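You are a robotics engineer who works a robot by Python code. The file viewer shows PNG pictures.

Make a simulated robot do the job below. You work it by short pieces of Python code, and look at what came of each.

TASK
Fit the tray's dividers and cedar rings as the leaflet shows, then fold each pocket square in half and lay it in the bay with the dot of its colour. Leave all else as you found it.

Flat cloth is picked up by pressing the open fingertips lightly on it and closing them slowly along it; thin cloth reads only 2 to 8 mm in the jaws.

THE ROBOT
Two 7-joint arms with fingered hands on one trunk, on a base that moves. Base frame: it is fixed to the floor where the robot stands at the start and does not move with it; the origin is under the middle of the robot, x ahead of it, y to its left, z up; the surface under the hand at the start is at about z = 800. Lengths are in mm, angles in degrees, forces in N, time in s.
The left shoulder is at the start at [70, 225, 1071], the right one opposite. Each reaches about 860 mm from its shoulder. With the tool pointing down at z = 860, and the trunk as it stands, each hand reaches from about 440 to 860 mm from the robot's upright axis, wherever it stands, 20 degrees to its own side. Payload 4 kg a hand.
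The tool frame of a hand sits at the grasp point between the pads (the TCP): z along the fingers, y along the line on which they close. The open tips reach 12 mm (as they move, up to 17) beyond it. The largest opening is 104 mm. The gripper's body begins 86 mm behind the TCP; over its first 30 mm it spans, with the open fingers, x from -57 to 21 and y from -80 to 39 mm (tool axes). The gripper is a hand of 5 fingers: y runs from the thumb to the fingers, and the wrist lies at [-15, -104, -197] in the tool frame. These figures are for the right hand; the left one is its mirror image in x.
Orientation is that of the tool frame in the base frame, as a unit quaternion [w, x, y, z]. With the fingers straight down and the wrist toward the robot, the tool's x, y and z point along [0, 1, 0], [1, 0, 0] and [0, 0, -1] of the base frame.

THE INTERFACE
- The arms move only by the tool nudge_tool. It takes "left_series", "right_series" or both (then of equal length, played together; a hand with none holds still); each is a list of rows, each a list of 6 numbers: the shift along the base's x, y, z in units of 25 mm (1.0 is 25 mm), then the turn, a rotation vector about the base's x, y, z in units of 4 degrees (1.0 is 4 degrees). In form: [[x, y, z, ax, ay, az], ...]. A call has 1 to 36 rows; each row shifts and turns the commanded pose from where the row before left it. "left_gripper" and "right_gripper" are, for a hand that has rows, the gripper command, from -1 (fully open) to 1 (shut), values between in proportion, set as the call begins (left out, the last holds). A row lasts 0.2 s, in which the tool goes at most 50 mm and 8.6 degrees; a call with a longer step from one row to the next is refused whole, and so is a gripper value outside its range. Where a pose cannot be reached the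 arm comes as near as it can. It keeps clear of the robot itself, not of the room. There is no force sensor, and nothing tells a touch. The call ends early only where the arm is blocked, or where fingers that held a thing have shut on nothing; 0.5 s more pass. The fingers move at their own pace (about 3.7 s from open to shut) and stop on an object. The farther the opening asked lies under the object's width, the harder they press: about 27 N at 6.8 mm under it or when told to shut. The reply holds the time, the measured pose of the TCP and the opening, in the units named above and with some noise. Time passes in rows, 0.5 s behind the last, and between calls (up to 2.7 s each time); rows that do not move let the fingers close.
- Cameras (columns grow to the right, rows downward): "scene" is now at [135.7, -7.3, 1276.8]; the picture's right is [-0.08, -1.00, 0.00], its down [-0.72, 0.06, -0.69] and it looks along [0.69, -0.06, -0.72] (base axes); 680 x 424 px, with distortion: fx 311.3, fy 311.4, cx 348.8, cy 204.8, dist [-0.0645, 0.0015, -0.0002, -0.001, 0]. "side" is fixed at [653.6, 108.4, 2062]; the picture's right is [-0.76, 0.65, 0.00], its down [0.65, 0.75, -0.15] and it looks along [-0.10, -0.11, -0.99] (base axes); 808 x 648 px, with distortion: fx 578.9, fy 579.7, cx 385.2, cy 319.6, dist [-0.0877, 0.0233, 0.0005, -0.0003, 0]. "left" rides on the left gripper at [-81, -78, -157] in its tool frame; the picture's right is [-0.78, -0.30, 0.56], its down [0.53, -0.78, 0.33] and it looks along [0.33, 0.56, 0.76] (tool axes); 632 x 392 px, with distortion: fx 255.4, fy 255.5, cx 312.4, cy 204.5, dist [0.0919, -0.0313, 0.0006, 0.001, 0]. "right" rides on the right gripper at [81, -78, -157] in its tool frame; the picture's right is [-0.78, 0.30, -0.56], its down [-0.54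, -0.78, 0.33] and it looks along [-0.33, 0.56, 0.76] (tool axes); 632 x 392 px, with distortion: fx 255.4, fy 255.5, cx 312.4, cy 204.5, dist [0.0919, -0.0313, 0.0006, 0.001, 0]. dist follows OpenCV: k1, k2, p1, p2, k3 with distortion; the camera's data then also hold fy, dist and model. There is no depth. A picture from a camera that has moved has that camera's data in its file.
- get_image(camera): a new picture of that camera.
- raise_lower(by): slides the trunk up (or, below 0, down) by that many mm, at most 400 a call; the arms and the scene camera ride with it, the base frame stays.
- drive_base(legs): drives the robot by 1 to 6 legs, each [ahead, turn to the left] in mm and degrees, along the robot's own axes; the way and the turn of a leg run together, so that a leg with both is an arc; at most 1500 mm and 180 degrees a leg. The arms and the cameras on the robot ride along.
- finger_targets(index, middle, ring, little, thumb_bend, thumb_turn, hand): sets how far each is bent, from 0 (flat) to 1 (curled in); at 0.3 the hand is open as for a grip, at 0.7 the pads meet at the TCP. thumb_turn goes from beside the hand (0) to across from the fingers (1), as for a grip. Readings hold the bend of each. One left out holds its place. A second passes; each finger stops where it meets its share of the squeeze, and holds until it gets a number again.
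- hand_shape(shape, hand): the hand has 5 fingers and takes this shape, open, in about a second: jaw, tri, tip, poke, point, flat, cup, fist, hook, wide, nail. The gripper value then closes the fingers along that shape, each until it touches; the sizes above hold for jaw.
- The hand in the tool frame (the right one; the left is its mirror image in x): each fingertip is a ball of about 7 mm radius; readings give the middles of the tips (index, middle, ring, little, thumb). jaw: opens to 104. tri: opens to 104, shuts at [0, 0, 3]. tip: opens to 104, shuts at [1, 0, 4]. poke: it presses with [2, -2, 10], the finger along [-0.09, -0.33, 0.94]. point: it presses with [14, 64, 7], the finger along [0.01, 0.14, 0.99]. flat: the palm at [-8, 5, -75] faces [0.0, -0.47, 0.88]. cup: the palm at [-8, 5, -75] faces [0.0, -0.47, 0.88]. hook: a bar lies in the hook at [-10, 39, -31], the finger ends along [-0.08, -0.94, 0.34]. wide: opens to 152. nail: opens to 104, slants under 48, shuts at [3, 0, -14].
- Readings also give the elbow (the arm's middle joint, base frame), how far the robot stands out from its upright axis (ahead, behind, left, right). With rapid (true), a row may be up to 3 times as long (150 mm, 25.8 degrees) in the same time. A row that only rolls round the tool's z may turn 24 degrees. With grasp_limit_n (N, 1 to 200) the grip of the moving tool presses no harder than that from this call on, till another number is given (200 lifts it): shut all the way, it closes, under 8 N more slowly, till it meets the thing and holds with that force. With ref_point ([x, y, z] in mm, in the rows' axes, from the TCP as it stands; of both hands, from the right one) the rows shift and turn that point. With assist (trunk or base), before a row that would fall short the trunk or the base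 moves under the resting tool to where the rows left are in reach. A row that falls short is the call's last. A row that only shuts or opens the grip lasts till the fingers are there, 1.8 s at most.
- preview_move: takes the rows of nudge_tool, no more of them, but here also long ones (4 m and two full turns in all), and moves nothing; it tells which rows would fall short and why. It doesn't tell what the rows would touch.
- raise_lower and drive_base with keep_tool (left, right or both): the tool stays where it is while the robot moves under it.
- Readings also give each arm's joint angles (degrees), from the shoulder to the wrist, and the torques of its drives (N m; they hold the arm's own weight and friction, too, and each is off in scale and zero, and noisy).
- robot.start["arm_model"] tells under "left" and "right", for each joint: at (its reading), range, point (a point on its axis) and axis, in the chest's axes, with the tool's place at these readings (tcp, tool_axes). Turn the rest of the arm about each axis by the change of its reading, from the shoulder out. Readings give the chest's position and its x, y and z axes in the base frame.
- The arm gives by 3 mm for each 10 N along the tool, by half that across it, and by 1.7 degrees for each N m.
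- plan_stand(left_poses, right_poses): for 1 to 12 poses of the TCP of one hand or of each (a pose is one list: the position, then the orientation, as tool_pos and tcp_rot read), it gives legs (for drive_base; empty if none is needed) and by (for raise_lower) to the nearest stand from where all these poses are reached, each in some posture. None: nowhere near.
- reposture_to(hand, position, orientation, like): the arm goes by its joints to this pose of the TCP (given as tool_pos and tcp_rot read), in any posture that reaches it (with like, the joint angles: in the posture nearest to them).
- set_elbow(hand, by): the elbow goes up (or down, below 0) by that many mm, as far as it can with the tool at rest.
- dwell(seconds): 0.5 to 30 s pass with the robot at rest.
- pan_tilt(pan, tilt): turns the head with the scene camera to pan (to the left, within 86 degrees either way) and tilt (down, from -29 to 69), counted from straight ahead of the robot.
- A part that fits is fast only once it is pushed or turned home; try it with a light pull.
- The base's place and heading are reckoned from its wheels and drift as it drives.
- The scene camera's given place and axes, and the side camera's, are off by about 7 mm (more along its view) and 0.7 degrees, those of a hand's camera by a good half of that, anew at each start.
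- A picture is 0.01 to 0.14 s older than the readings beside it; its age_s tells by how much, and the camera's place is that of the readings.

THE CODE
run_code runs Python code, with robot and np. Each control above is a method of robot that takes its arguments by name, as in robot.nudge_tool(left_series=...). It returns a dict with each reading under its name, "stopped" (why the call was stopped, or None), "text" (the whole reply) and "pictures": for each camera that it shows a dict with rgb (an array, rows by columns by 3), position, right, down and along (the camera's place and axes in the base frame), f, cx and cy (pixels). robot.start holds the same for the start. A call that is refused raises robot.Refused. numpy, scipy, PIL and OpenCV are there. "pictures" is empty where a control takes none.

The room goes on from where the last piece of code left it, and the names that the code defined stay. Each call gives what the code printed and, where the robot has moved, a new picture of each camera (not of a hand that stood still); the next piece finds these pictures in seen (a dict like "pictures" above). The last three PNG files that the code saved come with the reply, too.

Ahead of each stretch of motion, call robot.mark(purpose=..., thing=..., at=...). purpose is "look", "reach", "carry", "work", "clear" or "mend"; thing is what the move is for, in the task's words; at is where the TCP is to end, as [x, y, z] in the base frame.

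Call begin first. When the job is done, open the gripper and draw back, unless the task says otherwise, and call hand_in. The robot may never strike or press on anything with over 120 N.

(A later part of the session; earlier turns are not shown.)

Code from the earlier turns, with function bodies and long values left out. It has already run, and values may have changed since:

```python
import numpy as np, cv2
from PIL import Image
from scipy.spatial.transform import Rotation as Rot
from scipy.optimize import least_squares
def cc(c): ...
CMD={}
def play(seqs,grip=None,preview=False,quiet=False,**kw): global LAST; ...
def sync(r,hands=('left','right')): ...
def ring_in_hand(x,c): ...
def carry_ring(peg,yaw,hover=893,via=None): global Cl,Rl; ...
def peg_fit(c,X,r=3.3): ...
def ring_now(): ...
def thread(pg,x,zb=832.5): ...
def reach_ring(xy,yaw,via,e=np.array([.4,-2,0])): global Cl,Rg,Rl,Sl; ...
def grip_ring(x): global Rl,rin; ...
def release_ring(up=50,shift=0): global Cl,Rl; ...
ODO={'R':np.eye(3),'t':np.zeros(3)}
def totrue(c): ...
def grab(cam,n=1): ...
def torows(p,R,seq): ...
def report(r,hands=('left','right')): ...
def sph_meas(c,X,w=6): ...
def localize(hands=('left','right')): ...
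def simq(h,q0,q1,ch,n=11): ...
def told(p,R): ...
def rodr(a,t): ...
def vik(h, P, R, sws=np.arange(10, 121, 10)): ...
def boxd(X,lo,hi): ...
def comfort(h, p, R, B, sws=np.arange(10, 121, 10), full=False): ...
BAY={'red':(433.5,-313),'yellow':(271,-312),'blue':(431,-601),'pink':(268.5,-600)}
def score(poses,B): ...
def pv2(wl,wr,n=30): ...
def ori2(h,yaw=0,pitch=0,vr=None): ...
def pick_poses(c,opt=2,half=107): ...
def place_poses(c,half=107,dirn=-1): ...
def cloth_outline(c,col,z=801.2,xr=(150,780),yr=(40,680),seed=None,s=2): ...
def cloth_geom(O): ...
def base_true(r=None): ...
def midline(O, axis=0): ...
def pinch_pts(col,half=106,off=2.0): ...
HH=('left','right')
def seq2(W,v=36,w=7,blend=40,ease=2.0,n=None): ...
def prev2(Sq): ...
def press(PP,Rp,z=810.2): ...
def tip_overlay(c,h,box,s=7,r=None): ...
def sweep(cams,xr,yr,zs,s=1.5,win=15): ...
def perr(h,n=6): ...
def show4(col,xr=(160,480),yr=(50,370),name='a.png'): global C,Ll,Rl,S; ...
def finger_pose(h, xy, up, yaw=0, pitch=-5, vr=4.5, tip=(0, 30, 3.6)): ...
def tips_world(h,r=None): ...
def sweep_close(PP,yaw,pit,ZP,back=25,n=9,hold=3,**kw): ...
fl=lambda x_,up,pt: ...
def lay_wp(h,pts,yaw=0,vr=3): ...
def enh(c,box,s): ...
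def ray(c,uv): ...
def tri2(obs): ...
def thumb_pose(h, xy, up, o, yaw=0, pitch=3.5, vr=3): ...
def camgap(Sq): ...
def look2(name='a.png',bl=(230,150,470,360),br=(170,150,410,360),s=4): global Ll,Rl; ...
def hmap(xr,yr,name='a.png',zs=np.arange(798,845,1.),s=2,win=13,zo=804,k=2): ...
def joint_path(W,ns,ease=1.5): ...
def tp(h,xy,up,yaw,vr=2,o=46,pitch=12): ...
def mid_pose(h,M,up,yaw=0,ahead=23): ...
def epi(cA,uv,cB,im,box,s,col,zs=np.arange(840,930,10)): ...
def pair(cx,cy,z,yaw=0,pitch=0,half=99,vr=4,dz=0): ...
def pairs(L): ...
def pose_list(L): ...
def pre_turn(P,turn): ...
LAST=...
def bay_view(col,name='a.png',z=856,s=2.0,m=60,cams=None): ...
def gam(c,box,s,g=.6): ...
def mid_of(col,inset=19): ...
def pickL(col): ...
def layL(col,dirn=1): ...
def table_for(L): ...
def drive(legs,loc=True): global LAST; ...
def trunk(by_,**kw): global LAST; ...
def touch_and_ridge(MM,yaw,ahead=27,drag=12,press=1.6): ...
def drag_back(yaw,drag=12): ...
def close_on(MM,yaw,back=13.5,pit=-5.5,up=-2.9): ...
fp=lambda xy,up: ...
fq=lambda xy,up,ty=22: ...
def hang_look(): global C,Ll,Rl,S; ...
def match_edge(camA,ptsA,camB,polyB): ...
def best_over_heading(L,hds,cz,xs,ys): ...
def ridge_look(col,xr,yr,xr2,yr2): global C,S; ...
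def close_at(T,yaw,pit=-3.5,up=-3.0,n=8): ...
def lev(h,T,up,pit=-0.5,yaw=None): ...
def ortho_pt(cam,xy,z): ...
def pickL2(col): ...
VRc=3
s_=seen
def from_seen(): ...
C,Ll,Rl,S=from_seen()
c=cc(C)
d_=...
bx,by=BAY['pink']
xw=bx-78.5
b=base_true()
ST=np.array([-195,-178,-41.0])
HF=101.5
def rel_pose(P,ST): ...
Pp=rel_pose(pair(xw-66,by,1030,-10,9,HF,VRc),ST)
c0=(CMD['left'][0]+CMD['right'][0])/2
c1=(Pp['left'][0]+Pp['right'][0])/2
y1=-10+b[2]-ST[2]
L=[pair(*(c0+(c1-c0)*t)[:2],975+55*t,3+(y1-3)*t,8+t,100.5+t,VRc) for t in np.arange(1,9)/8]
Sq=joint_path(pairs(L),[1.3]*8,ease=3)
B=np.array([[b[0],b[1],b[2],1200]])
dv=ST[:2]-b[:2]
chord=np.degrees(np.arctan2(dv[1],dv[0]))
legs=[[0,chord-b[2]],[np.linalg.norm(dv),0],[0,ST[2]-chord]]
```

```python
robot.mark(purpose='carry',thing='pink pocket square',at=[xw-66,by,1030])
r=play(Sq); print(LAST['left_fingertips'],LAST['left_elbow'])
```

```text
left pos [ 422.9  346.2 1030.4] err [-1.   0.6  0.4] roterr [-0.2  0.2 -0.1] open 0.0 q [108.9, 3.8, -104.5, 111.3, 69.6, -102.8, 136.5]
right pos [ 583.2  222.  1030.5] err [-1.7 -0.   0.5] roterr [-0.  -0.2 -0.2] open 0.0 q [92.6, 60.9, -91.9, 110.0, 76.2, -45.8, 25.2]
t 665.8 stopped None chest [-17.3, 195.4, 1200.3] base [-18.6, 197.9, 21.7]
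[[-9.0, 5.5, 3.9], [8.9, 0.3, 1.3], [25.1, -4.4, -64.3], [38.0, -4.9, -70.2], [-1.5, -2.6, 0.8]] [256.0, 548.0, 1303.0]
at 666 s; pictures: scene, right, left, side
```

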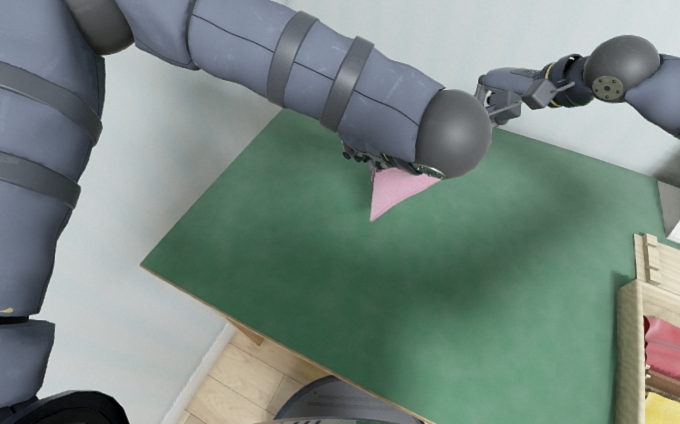

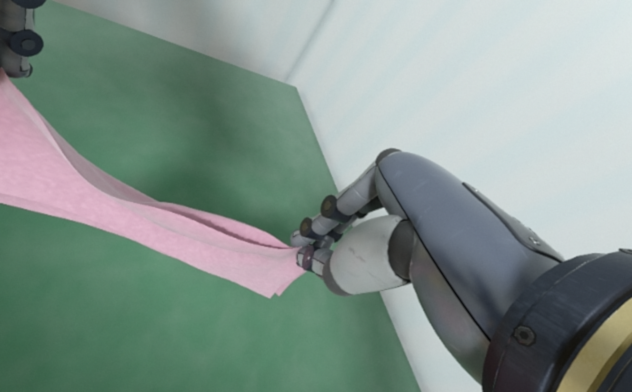

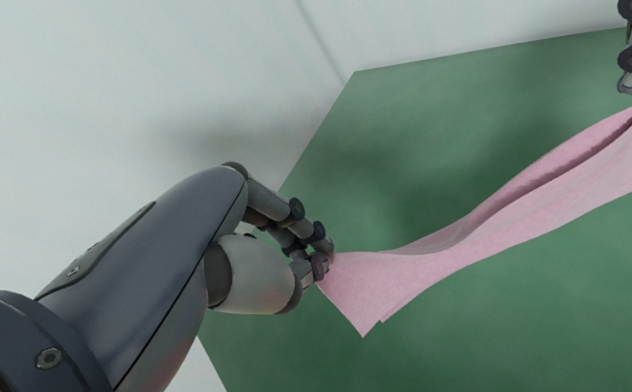

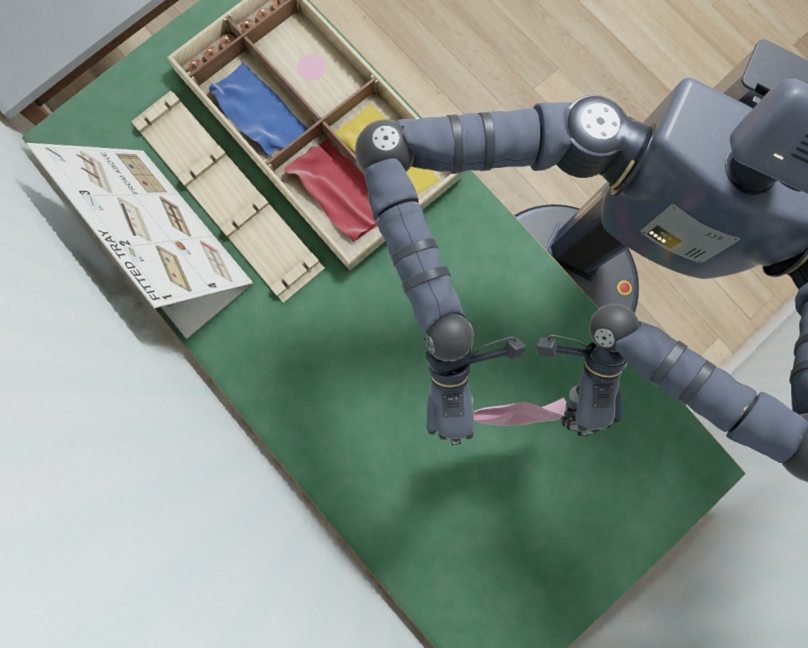

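```python
def sim_legs(p,legs):
    x,y,h=p
    for a,t in legs:
        tr=np.radians(t); ch=a*(np.sin(tr/2)/(tr/2) if abs(tr)>1e-6 else 1); x+=ch*np.cos(np.radians(h+t/2)); y+=ch*np.sin(np.radians(h+t/2)); h+=t
    return np.array([x,y,h])
b=base_true()
f=lambda v:sim_legs(b[:3],[[-90,v[0]],[v[1],0],[0,v[2]]])-ST
v=least_squares(f,[-125,430,62]).x; legs=[[-90,float(v[0])],[float(v[1]),0],[0,float(v[2])]]; print(legs,sim_legs(b[:3],legs[:1]))
robot.mark(purpose='carry',thing='pink pocket square',at=[xw-66,by,1030])
r=drive(legs,loc=False)
S=grab('side',1); C=grab('scene',1); Ll=grab('left',1); Rl=grab('right',1)
bay_view('pink','a.png',z=856,s=1.6,m=110)
print({h:tips_world(h) for h in HH})
```

```text
[[-90, -127.87624086579984], [440.4551091659107, 0], [0, 65.37733582659509]] [ -70.80841225  244.58390022 -106.37733583]
stopped stopped in leg 1: the robot was blocked; the commanded pose is now the measured one [-65.4, 207.9, -50.7]
[ -64.1  205.9  -50.9 1200.3] {'left': array([ 214.4, -168.1, 1030.7]), 'right': array([ 143.7, -358.5, 1030. ])}
{'left': [[217.8, -181.6, 1020.4], [217.2, -159.3, 1022.2], [212.3, -171.6, 1022.1]], 'right': [[149.3, -350.8, 1021.1], [143.6, -368.1, 1019.2], [136.8, -355.0, 1018.1]]}
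at 672 s; pictures: scene, right, left, side, a.png
```

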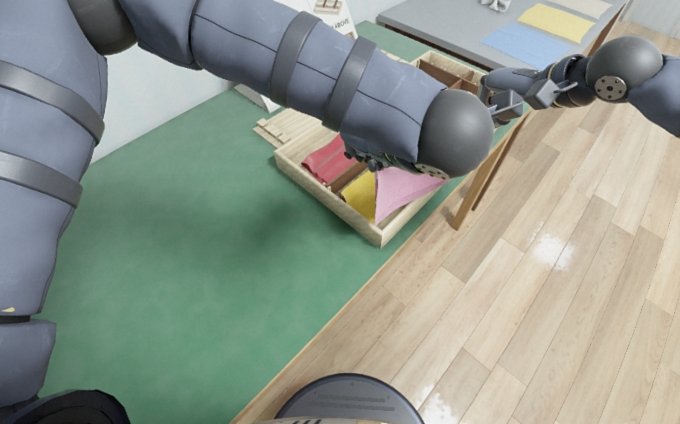

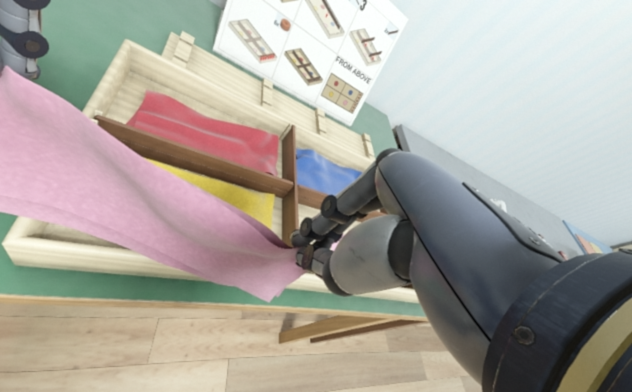

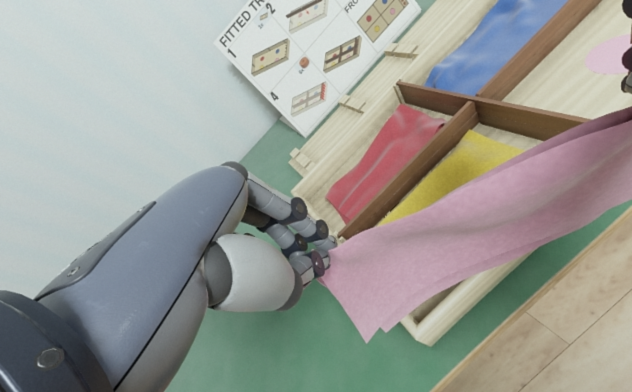

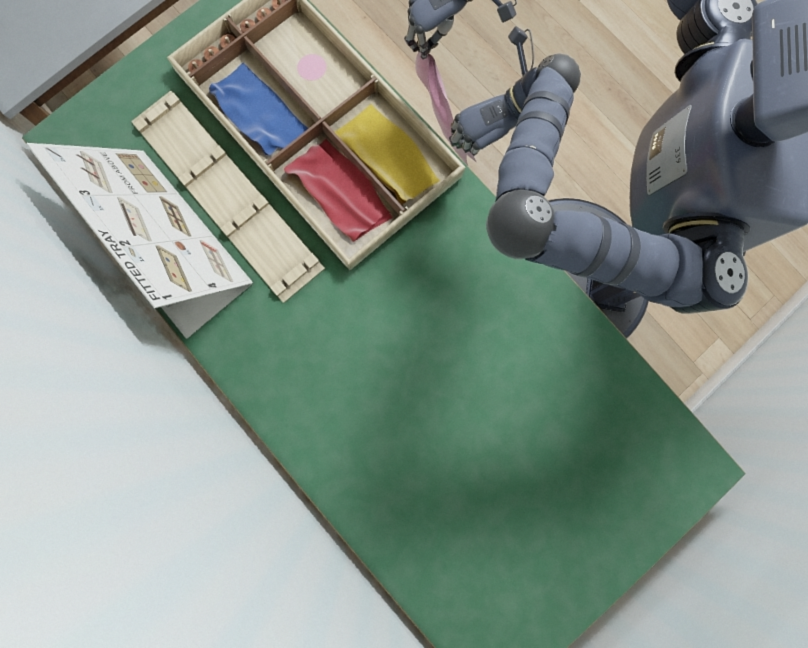

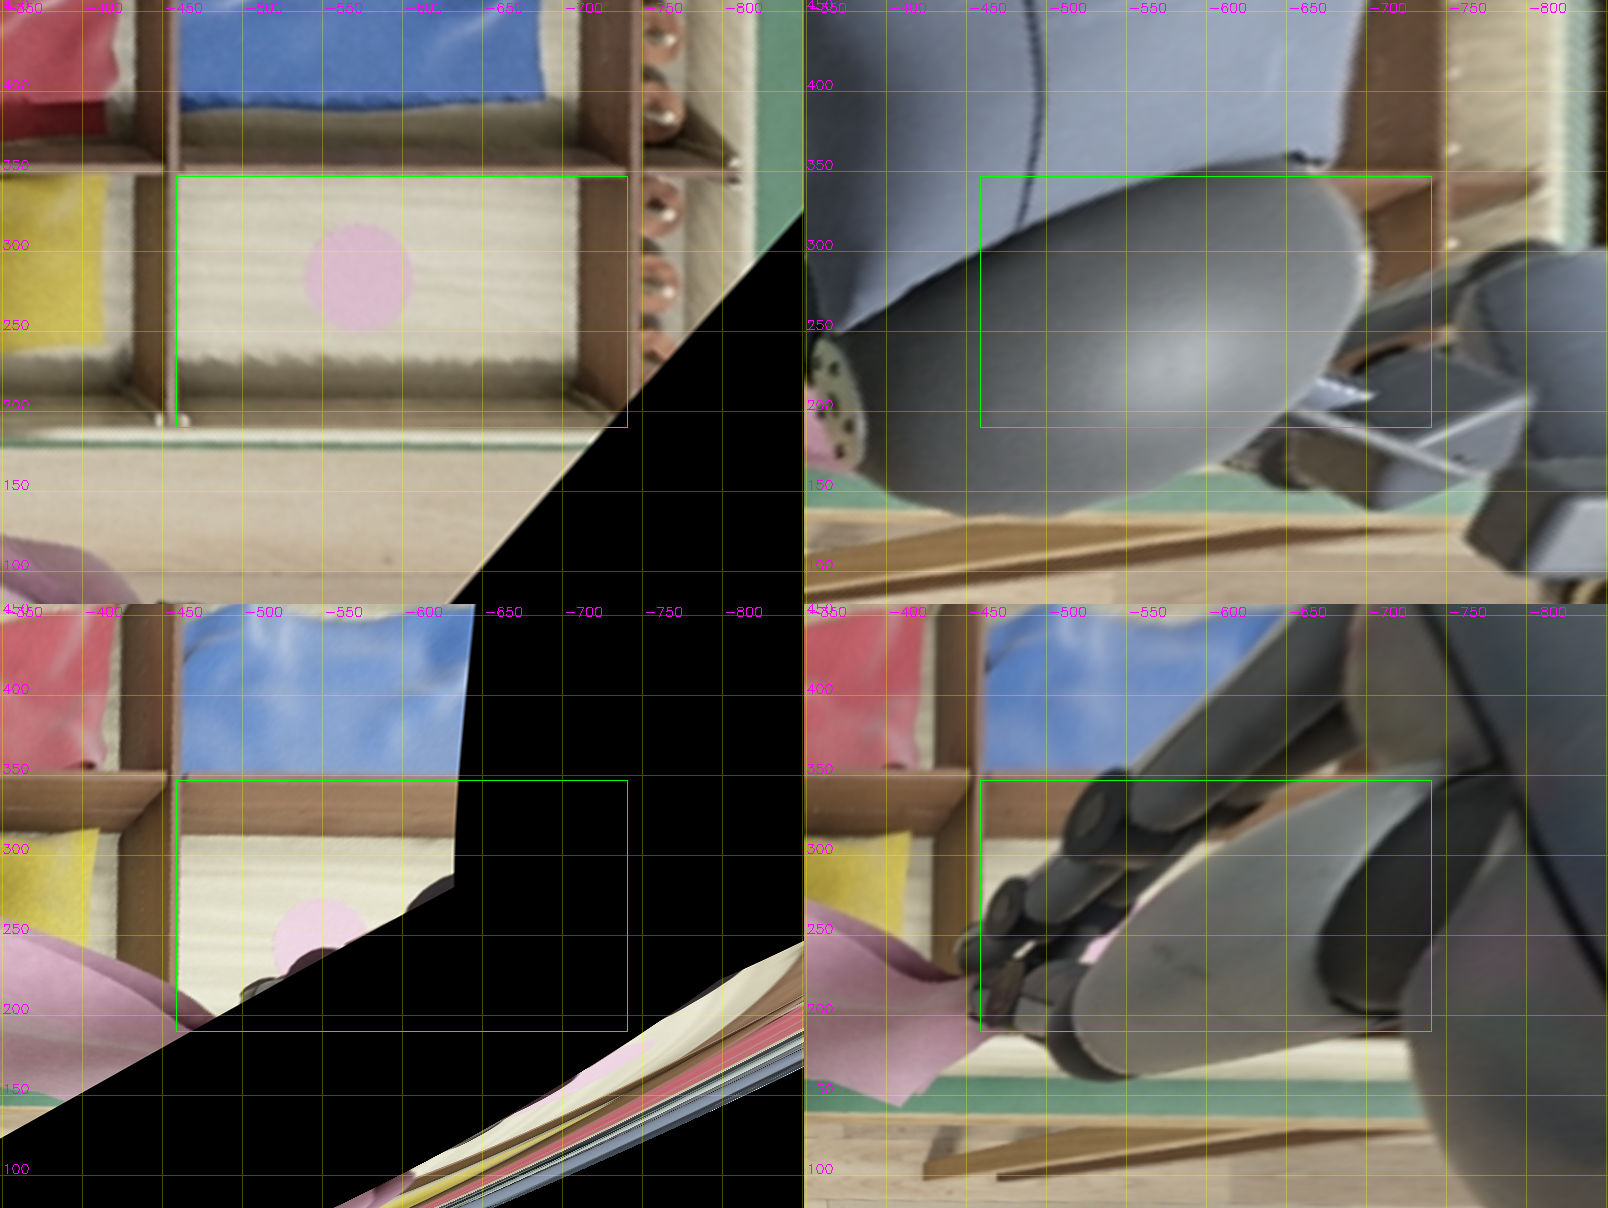

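```python
print(r['text'])
Image.fromarray(np.hstack([gam(S,(480,0,808,440),3,.7)])).save('a.png')
```

```text
clock: 671.0
left_tool_pos: [214.9, -164.8, 1030.3]
left_tcp_rot: [0.077, 0.816, 0.572, 0.022]
left_opening: 0.0
left_shape: tri
left_bend: [0.68, 0.73, 1.0, 1.0, 0.74, 1.0]
left_fingertips: [[-11.7, 6.9, 4.9], [8.9, -0.9, 0.8], [25.1, -4.4, -64.3], [38.0, -4.9, -70.2], [-4.4, -1.2, 0.3]]
left_joint angles: [108.8, 3.5, -104.4, 111.0, 69.6, -102.9, 136.5]
left_joint torques: [13.94, -0.33, 5.89, -1.38, -0.87, -0.67, -0.1]
left_elbow: [354.0, 52.0, 1302.0]
right_tool_pos: [144.8, -355.6, 1030.6]
right_tcp_rot: [0.05, 0.814, 0.575, 0.066]
right_opening: 0.0
right_shape: tri
right_bend: [0.7, 0.71, 1.0, 1.0, 0.7, 1.0]
right_fingertips: [[8.7, 1.8, 3.6], [-9.6, 2.1, 4.6], [-25.6, -4.2, -64.9], [-37.3, -5.3, -71.2], [0.5, -8.6, 3.2]]
right_joint angles: [92.6, 61.3, -91.8, 110.1, 76.5, -45.7, 24.7]
right_joint torques: [10.63, -1.03, 9.56, 0.37, -0.17, 0.7, 0.03]
right_elbow: [-300.0, -303.0, 1208.0]
trunk travel left (down, up): [-695.0, 245.0]
robot x, y, heading: [-65.4, 207.9, -50.7]
stands out: [610.0, 270.0, 310.0, 570.0]
chest position: [-63.9, 207.0, 1200.3]
chest axes: [[0.6333, -0.7739, -0.0003], [0.7739, 0.6333, -0.0004], [0.0006, 0.0, 1.0]]
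head pan, tilt: [3.1, 55.0]
stopped in leg 1: the robot was blocked; the commanded pose is now the measured one
at 672 s; pictures: a.png
```

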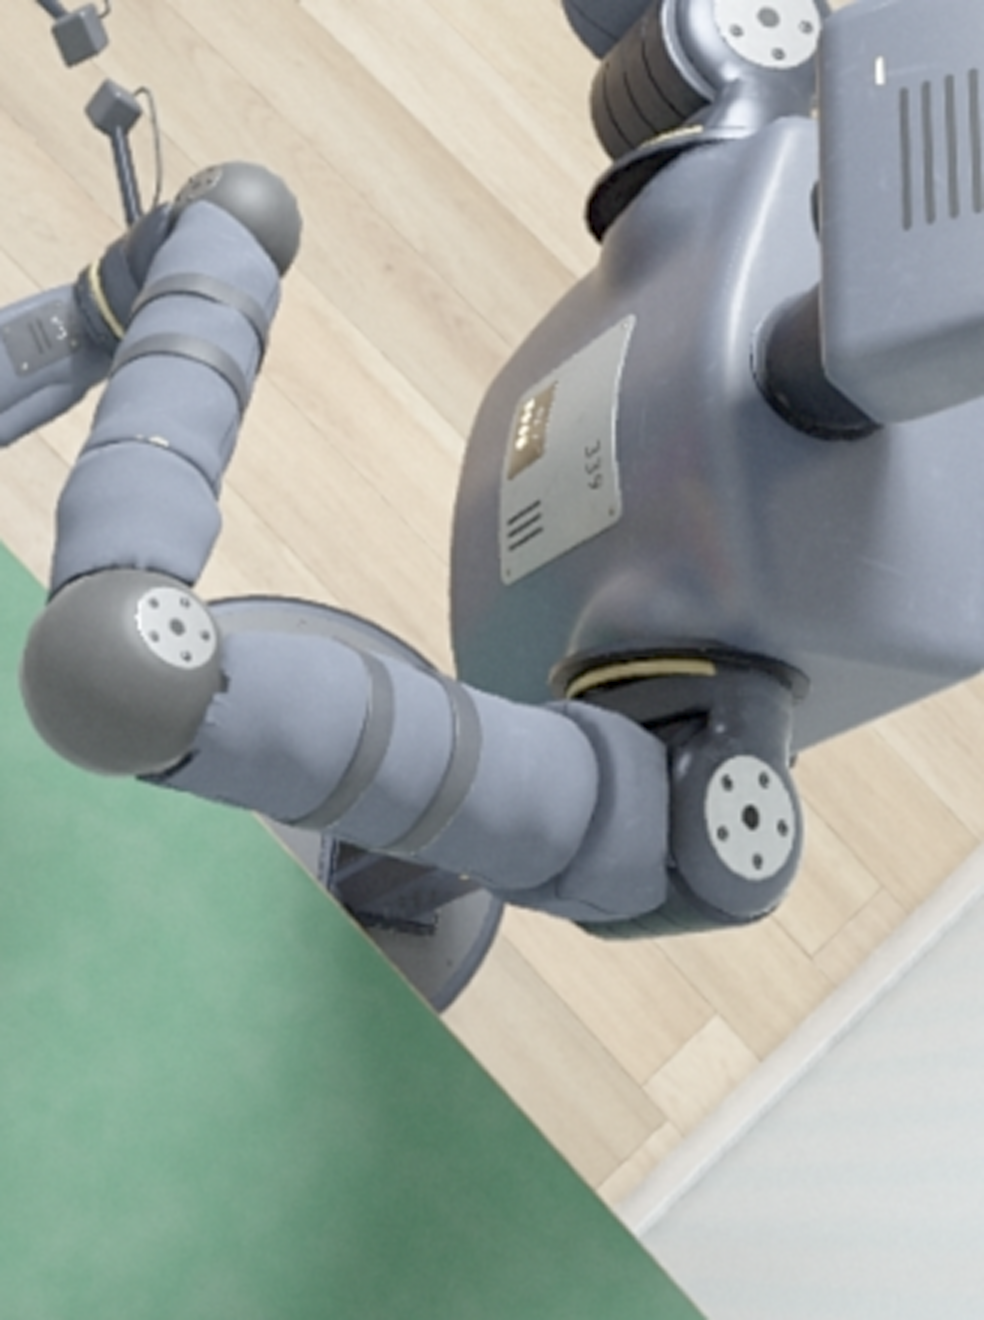

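```python
robot.mark(purpose='look',thing='the way to the pink bay',at=CMD['right'][0].round().tolist())
r2=robot.pan_tilt(pan=-82,tilt=38); LAST=r2
C2=totrue(dict(r2['pictures']['scene'],cam='scene')); print(C2['position'],C2['along'])
Image.fromarray(C2['rgb']).resize((1700,1060),Image.LANCZOS).save('a.png')
```

```text
Traceback (most recent call last):
  File "code264", line 3, in <module>
    C2=totrue(dict(r2['pictures']['scene'],cam='scene')); print(C2['position'],C2['along'])
                   ~~~~~~~~~~~~~~^^^^^^^^^
KeyError: 'scene'
at 674 s; pictures: scene, side
```

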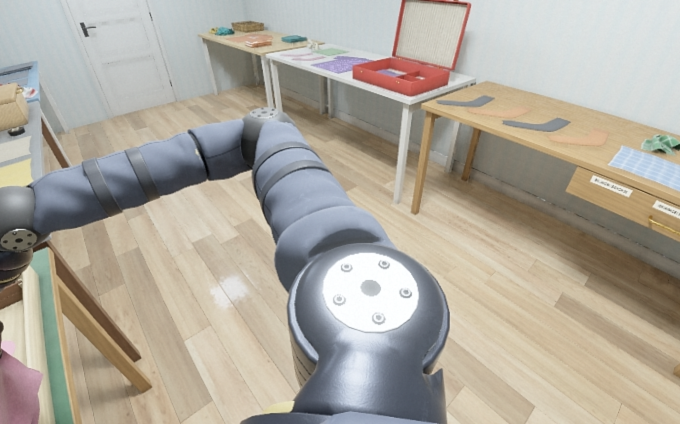

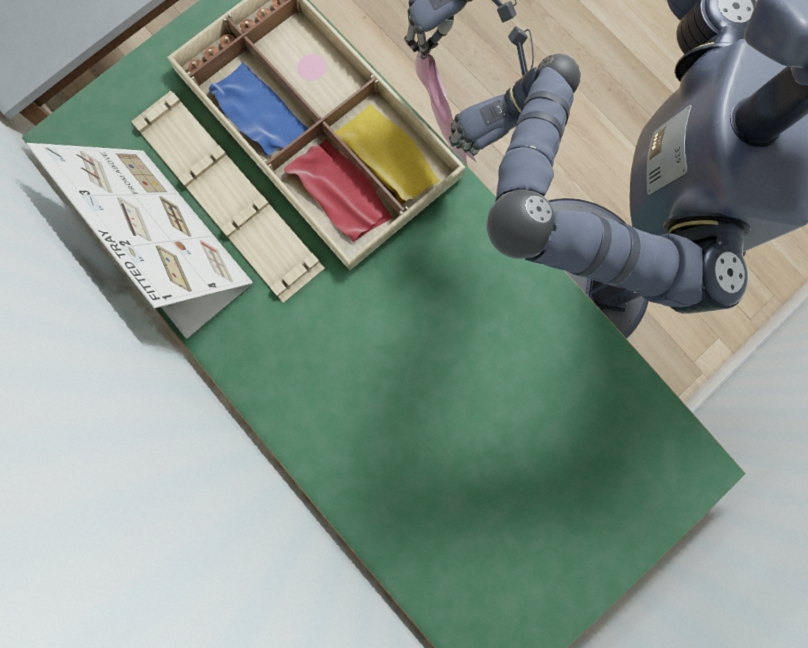

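```python
b=base_true(); dv=ST[:2]-b[:2]; chord=np.degrees(np.arctan2(dv[1],dv[0])); legs=[[0,chord-b[2]],[float(np.linalg.norm(dv)),0],[0,ST[2]-chord]]; print(legs)
robot.mark(purpose='carry',thing='pink pocket square',at=[xw-66,by,1030])
r=drive(legs,loc=False)
S=grab('side',1); Ll=grab('left',1); Rl=grab('right',1)
bay_view('pink','a.png',z=856,s=1.6,m=110,cams=(S,S,Ll,Rl))
print({h:tips_world(h) for h in HH},LAST['left_fingertips'])
```

```text
[[0, -57.92809623715089], [405.56218792248774, 0], [0, 67.82919119794613]]
stopped None [-192.4, -179.3, -39.8]
[-192.5 -180.9  -40.  1200.3] {'left': array([ 151.9, -495.5, 1030.1]), 'right': array([ 117.9, -695.8, 1030. ])}
{'left': [[158.0, -508.6, 1019.7], [147.1, -484.2, 1022.7], [150.5, -500.7, 1021.0]], 'right': [[120.4, -687.0, 1020.4], [119.0, -705.7, 1019.1], [111.4, -695.5, 1019.2]]} [[-11.5, 7.9, 5.4], [10.5, -6.1, -1.0], [25.1, -4.4, -64.3], [38.0, -4.9, -70.2], [-5.1, -0.2, 1.1]]
at 682 s; pictures: scene, right, left, side, a.png
```

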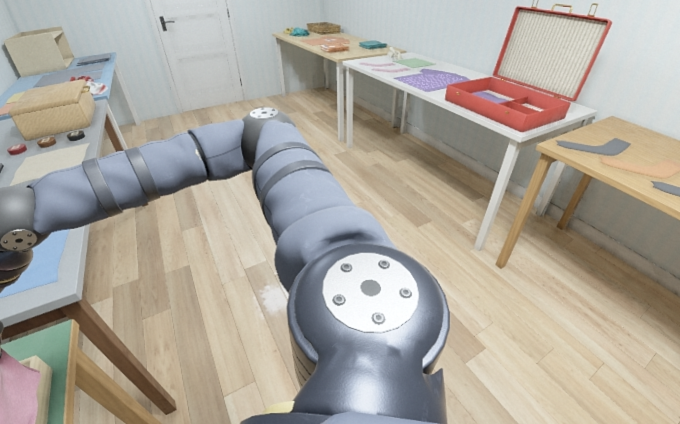

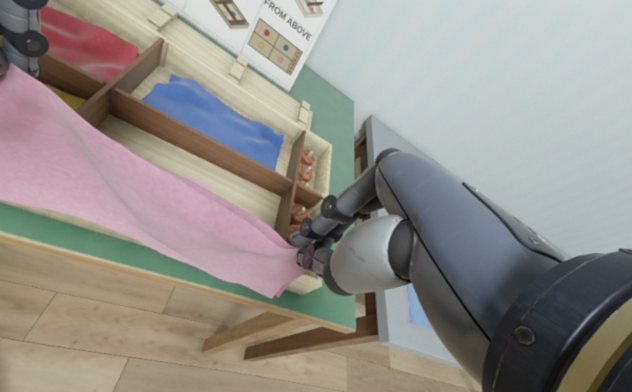

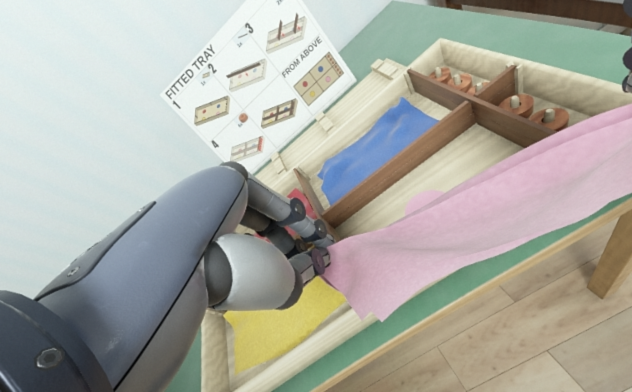

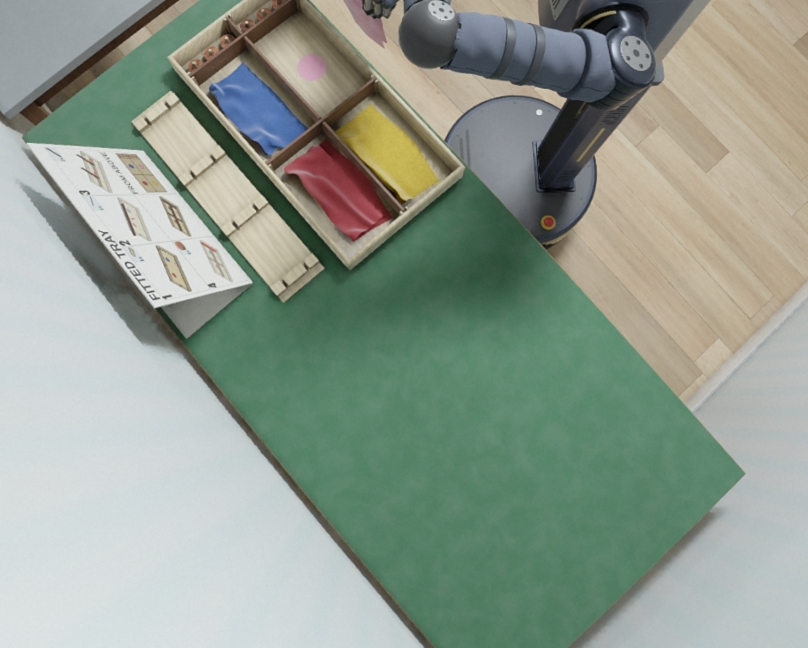

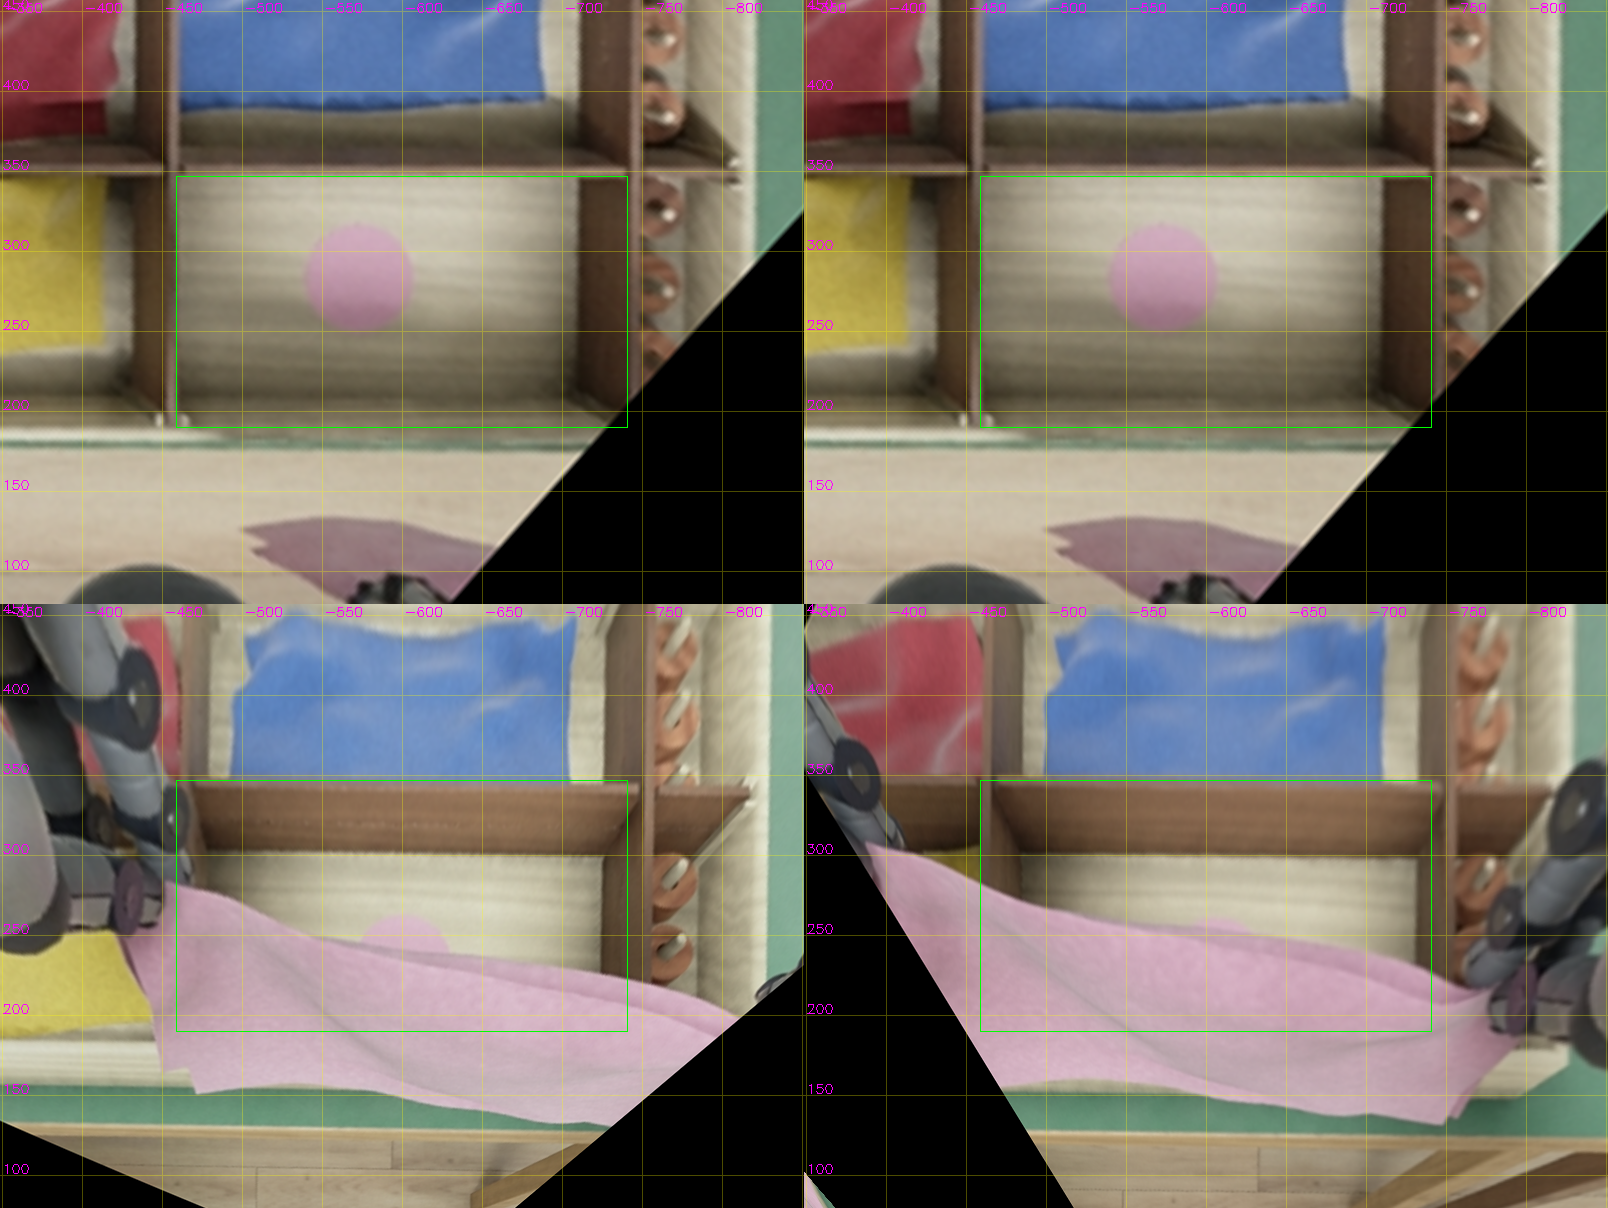

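```python
ODO['t']=ODO['t']+np.array([7.5,7.3,0]); sync(None)
Ll=totrue(Ll); Rl=totrue(Rl); print({h:CMD[h][0].round(1) for h in HH})
for nm,sp_,uv in (('A',(113,-505),(361,319)),('B',(127,-498),(382,321)),('A2',(127,-498),(361,319)),('B2',(113,-505),(382,321))):
    print(nm,tri2([(S,ortho_pt(S,sp_,856)),(Ll,uv)]))
Image.fromarray(np.hstack([gam(Ll,(280,200,420,340),6,.8),gam(Rl,(0,20,140,160),6,.8)])).save('a.png')
HF=104
L=[pair(xw-62,by,985,-3,8,102,VRc),pair(xw-58,by,950,0,6,103,VRc),pair(xw-2,by,918,0,3,HF,VRc),pair(xw+55,by,868,0,0,HF,VRc),pair(xw+100,by,855,0,0,HF,VRc)]
Sq=joint_path(pairs(L),[2.5,2,3.5,4,3],ease=1.5); print(camgap(Sq)); b=base_true()
B=np.array([[b[0],b[1],b[2],1200]]); print([score(pose_list([p]),B).round(0)[0] for p in L])
```

```text
{'left': array([ 159.4, -488.2, 1030.1]), 'right': array([ 125.4, -688.5, 1030. ])}
A (array([ 146. , -467.1,  930.3]), [0.3, 0.3])
B (array([ 145.1, -476.3,  898.6]), [0.6, 0.6])
A2 (array([ 152.2, -464.9,  918.2]), [2.7, 2.7])
B2 (array([ 139.1, -478. ,  911.9]), [1.7, 1.7])
[22, 23, 23, 24, 25, 26, 27, 27, 28, 28, 28, 28, 28, 28, 28, 28, 28]
[17.0, 16.0, 23.0, 29.0, 30.0]
at 682 s; pictures: a.png
```

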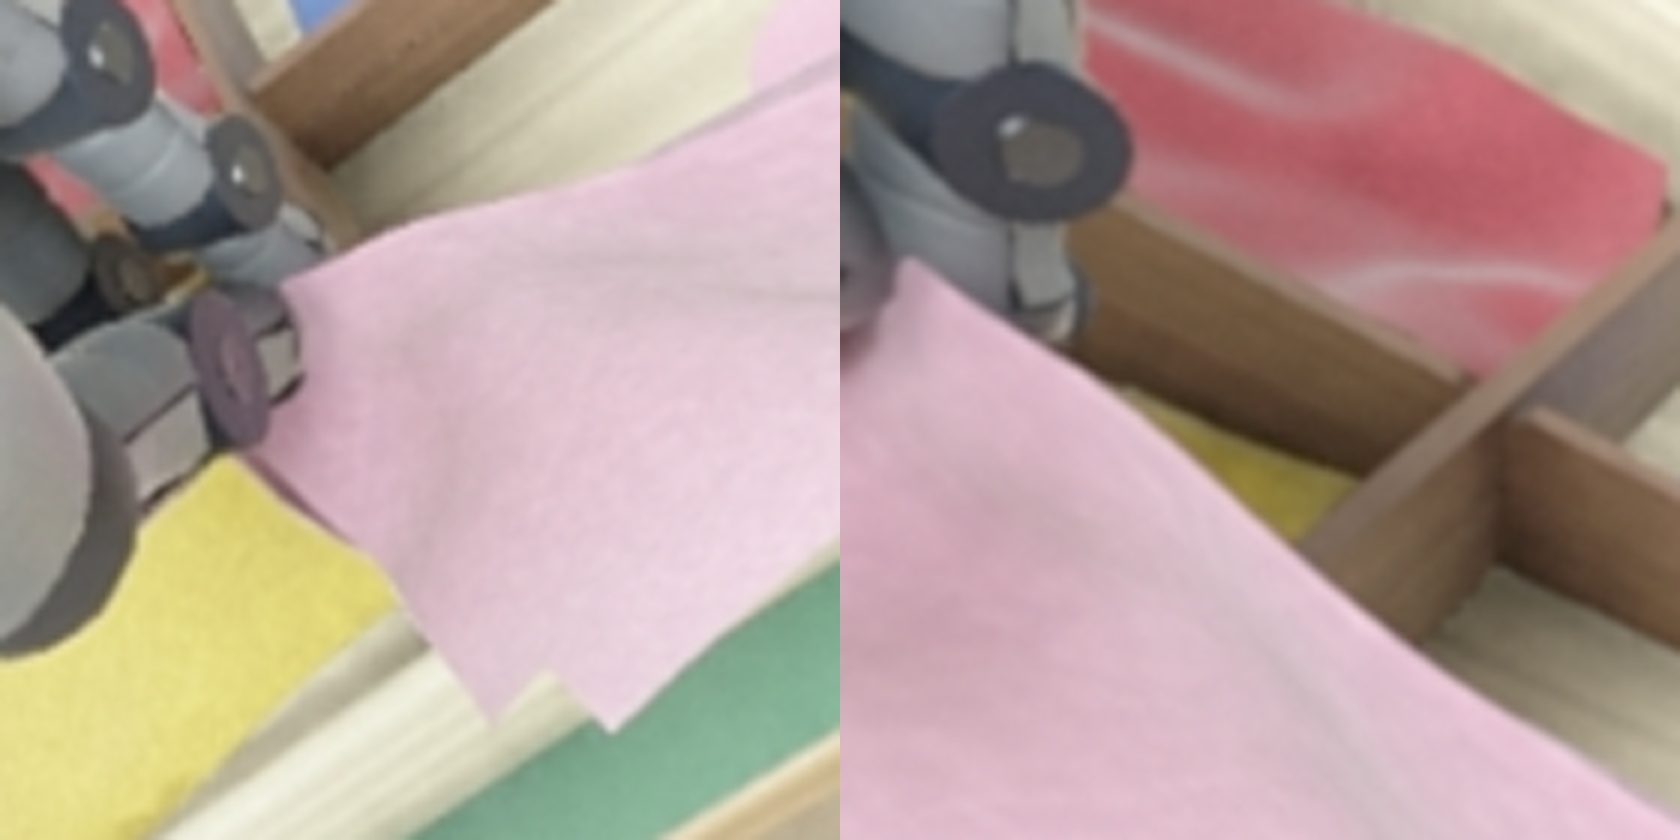

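```python
yb=by+3
L=[pair(xw-62,yb,985,-4,8,102,VRc),pair(xw-58,yb,950,0,6,102,VRc),pair(xw-2,yb,916,0,3,103,VRc),pair(xw+55,yb,868,-1,0,103.5,VRc),pair(xw+104,yb,856,-3.5,0,104,VRc)]
Sq=joint_path(pairs(L),[2.5,2,3.5,4,3.3],ease=1.5); print(camgap(Sq))
robot.mark(purpose='carry',thing='pink pocket square',at=[xw+104,yb,856])
r=play(Sq)
S=grab('side',1); Ll=grab('left',1); Rl=grab('right',1)
bay_view('pink','a.png',z=813,s=2.0,m=50,cams=(S,S,Ll,Rl))
print({h:tips_world(h) for h in HH})
```

```text
[22, 23, 23, 24, 24, 24, 25, 25, 26, 26, 26, 26, 27, 27, 27, 28, 28]
left pos [ 300.2 -493.   855.8] err [-0.1  0.2 -0.2] roterr [ 0.2 -0.   0.2] open 0.0 q [87.6, 15.6, -113.2, 91.1, 52.0, -82.2, 124.2]
right pos [ 288.2 -700.6  857.2] err [0.5 0.2 1.2] roterr [-0.  -0.2  0.1] open 0.0 q [77.3, 23.3, -94.1, 57.1, 90.6, -39.0, -4.1]
t 686.7 stopped None chest [-191.5, -180.1, 1199.2] base [-192.4, -179.3, -39.8]
{'left': [[307.8, -504.8, 844.1], [294.7, -482.1, 849.6], [301.1, -498.5, 847.6]], 'right': [[289.5, -691.3, 847.0], [289.8, -710.0, 845.4], [281.5, -700.6, 847.0]]}
at 687 s; pictures: scene, right, left, side, a.png
```

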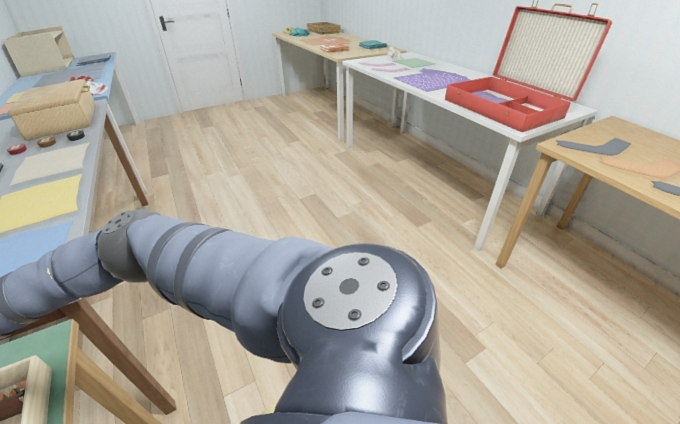

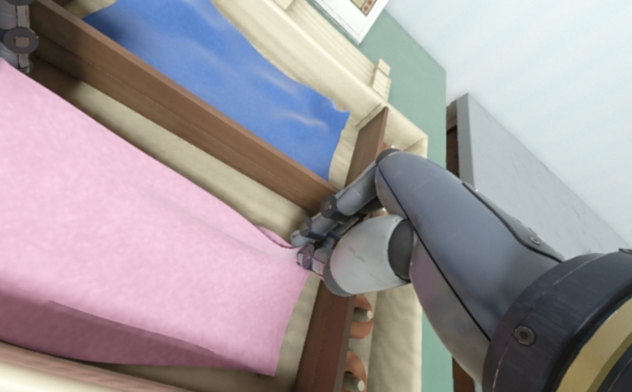

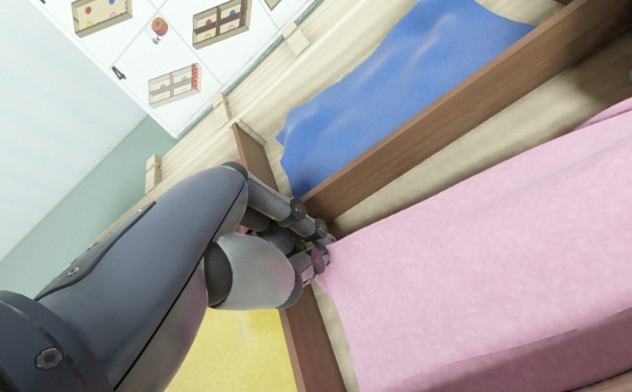

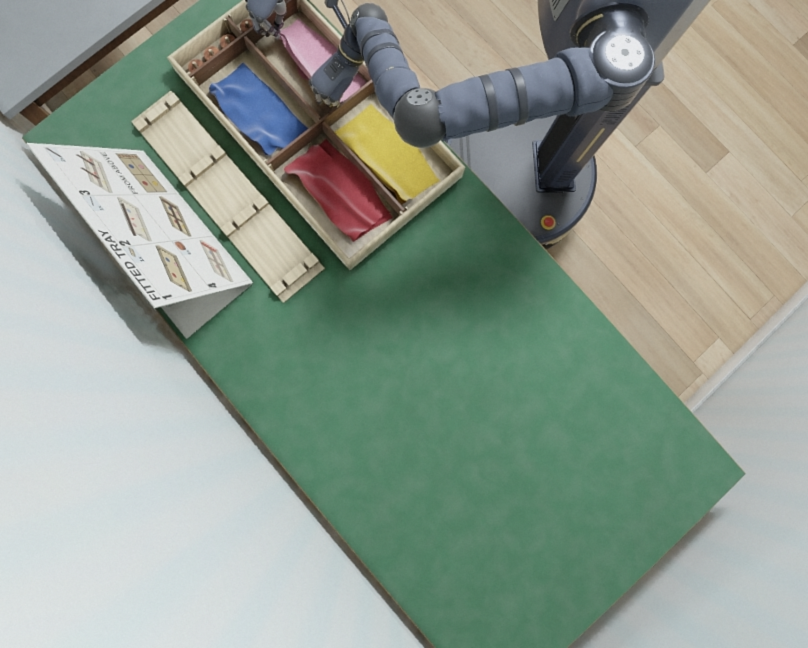

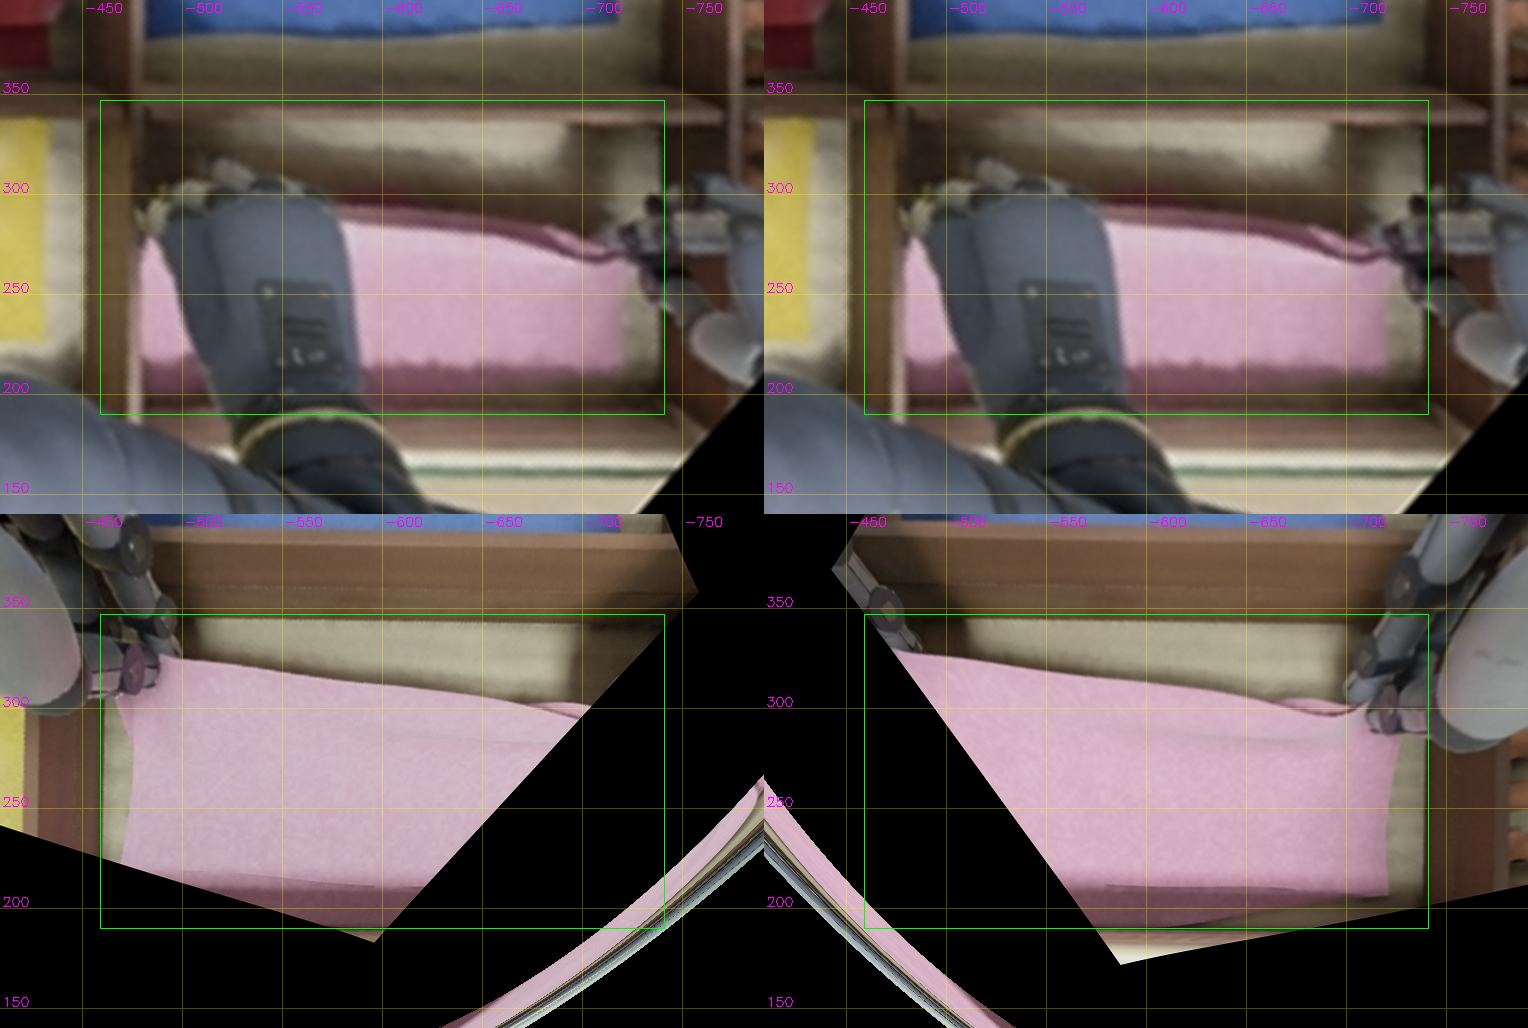

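```python
def two(pl,pr,pitch,sep=207.):
    dx=pl[0]-pr[0]; dz=pl[1]-pr[1]; dy=np.sqrt(sep**2-dx**2-dz**2); yaw=np.degrees(np.arctan2(-dx,dy))
    return pair((pl[0]+pr[0])/2,yb-1,(pl[1]+pr[1])/2,yaw,pitch,np.hypot(dx,dy)/2,VRc,dz/2)
L=[two((268,888),(265,883),1),two((232,910),(240,902),3),two((199,919),(216,912),3),two((200,914),(218,908),3),two((228,897),(241,893),1),two((257,876),(266,874),0),two((278,851),(285,851),0)]
Sq=joint_path(pairs(L),[1.7,1.7,1.7,1.2,2,2,2],ease=1.5); print(camgap(Sq)); print(np.array([a[0] for a in Sq['left']]).round(0).tolist())
B=np.array([[b[0],b[1],b[2],1200]]); sc_=[score(pose_list([p]),B).round(0)[0] for p in L]; print(sc_)
if min(sc_)>8:
    robot.mark(purpose='work',thing='pink pocket square',at=[281,yb,851])
    r=play(Sq)
    S=grab('side',2); Ll=grab('left',2); Rl=grab('right',2)
    bay_view('pink','a.png',z=813,s=2.0,m=50,cams=(S,S,Ll,Rl))
```

```text
[27, 27, 27, 27, 27, 27, 27, 27, 27, 27, 27, 27, 27, 27]
[[294.0, -493.0, 862.0], [276.0, -494.0, 880.0], [256.0, -495.0, 895.0], [236.0, -495.0, 907.0], [216.0, -495.0, 914.0], [201.0, -495.0, 918.0], [201.0, -495.0, 914.0], [211.0, -495.0, 907.0], [225.0, -495.0, 899.0], [239.0, -495.0, 889.0], [253.0, -495.0, 879.0], [264.0, -495.0, 867.0], [275.0, -495.0, 855.0], [278.0, -495.0, 851.0]]
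[29.0, 26.0, 23.0, 23.0, 25.0, 28.0, 30.0]
left pos [ 277.7 -494.5  851. ] err [-0.3  0.  -0. ] roterr [ 0.2 -0.   0.3] open 0.0 q [85.5, 12.4, -111.6, 90.3, 52.9, -87.5, 130.2]
right pos [ 285.4 -700.8  851.6] err [0.4 0.6 0.6] roterr [0.2 0.  0.2] open 0.0 q [75.1, 22.6, -90.3, 53.6, 95.6, -41.5, -16.4]
t 689.9 stopped None chest [-191.4, -180.0, 1200.4] base [-192.4, -179.3, -39.8]
at 690 s; pictures: scene, right, left, side, a.png
```

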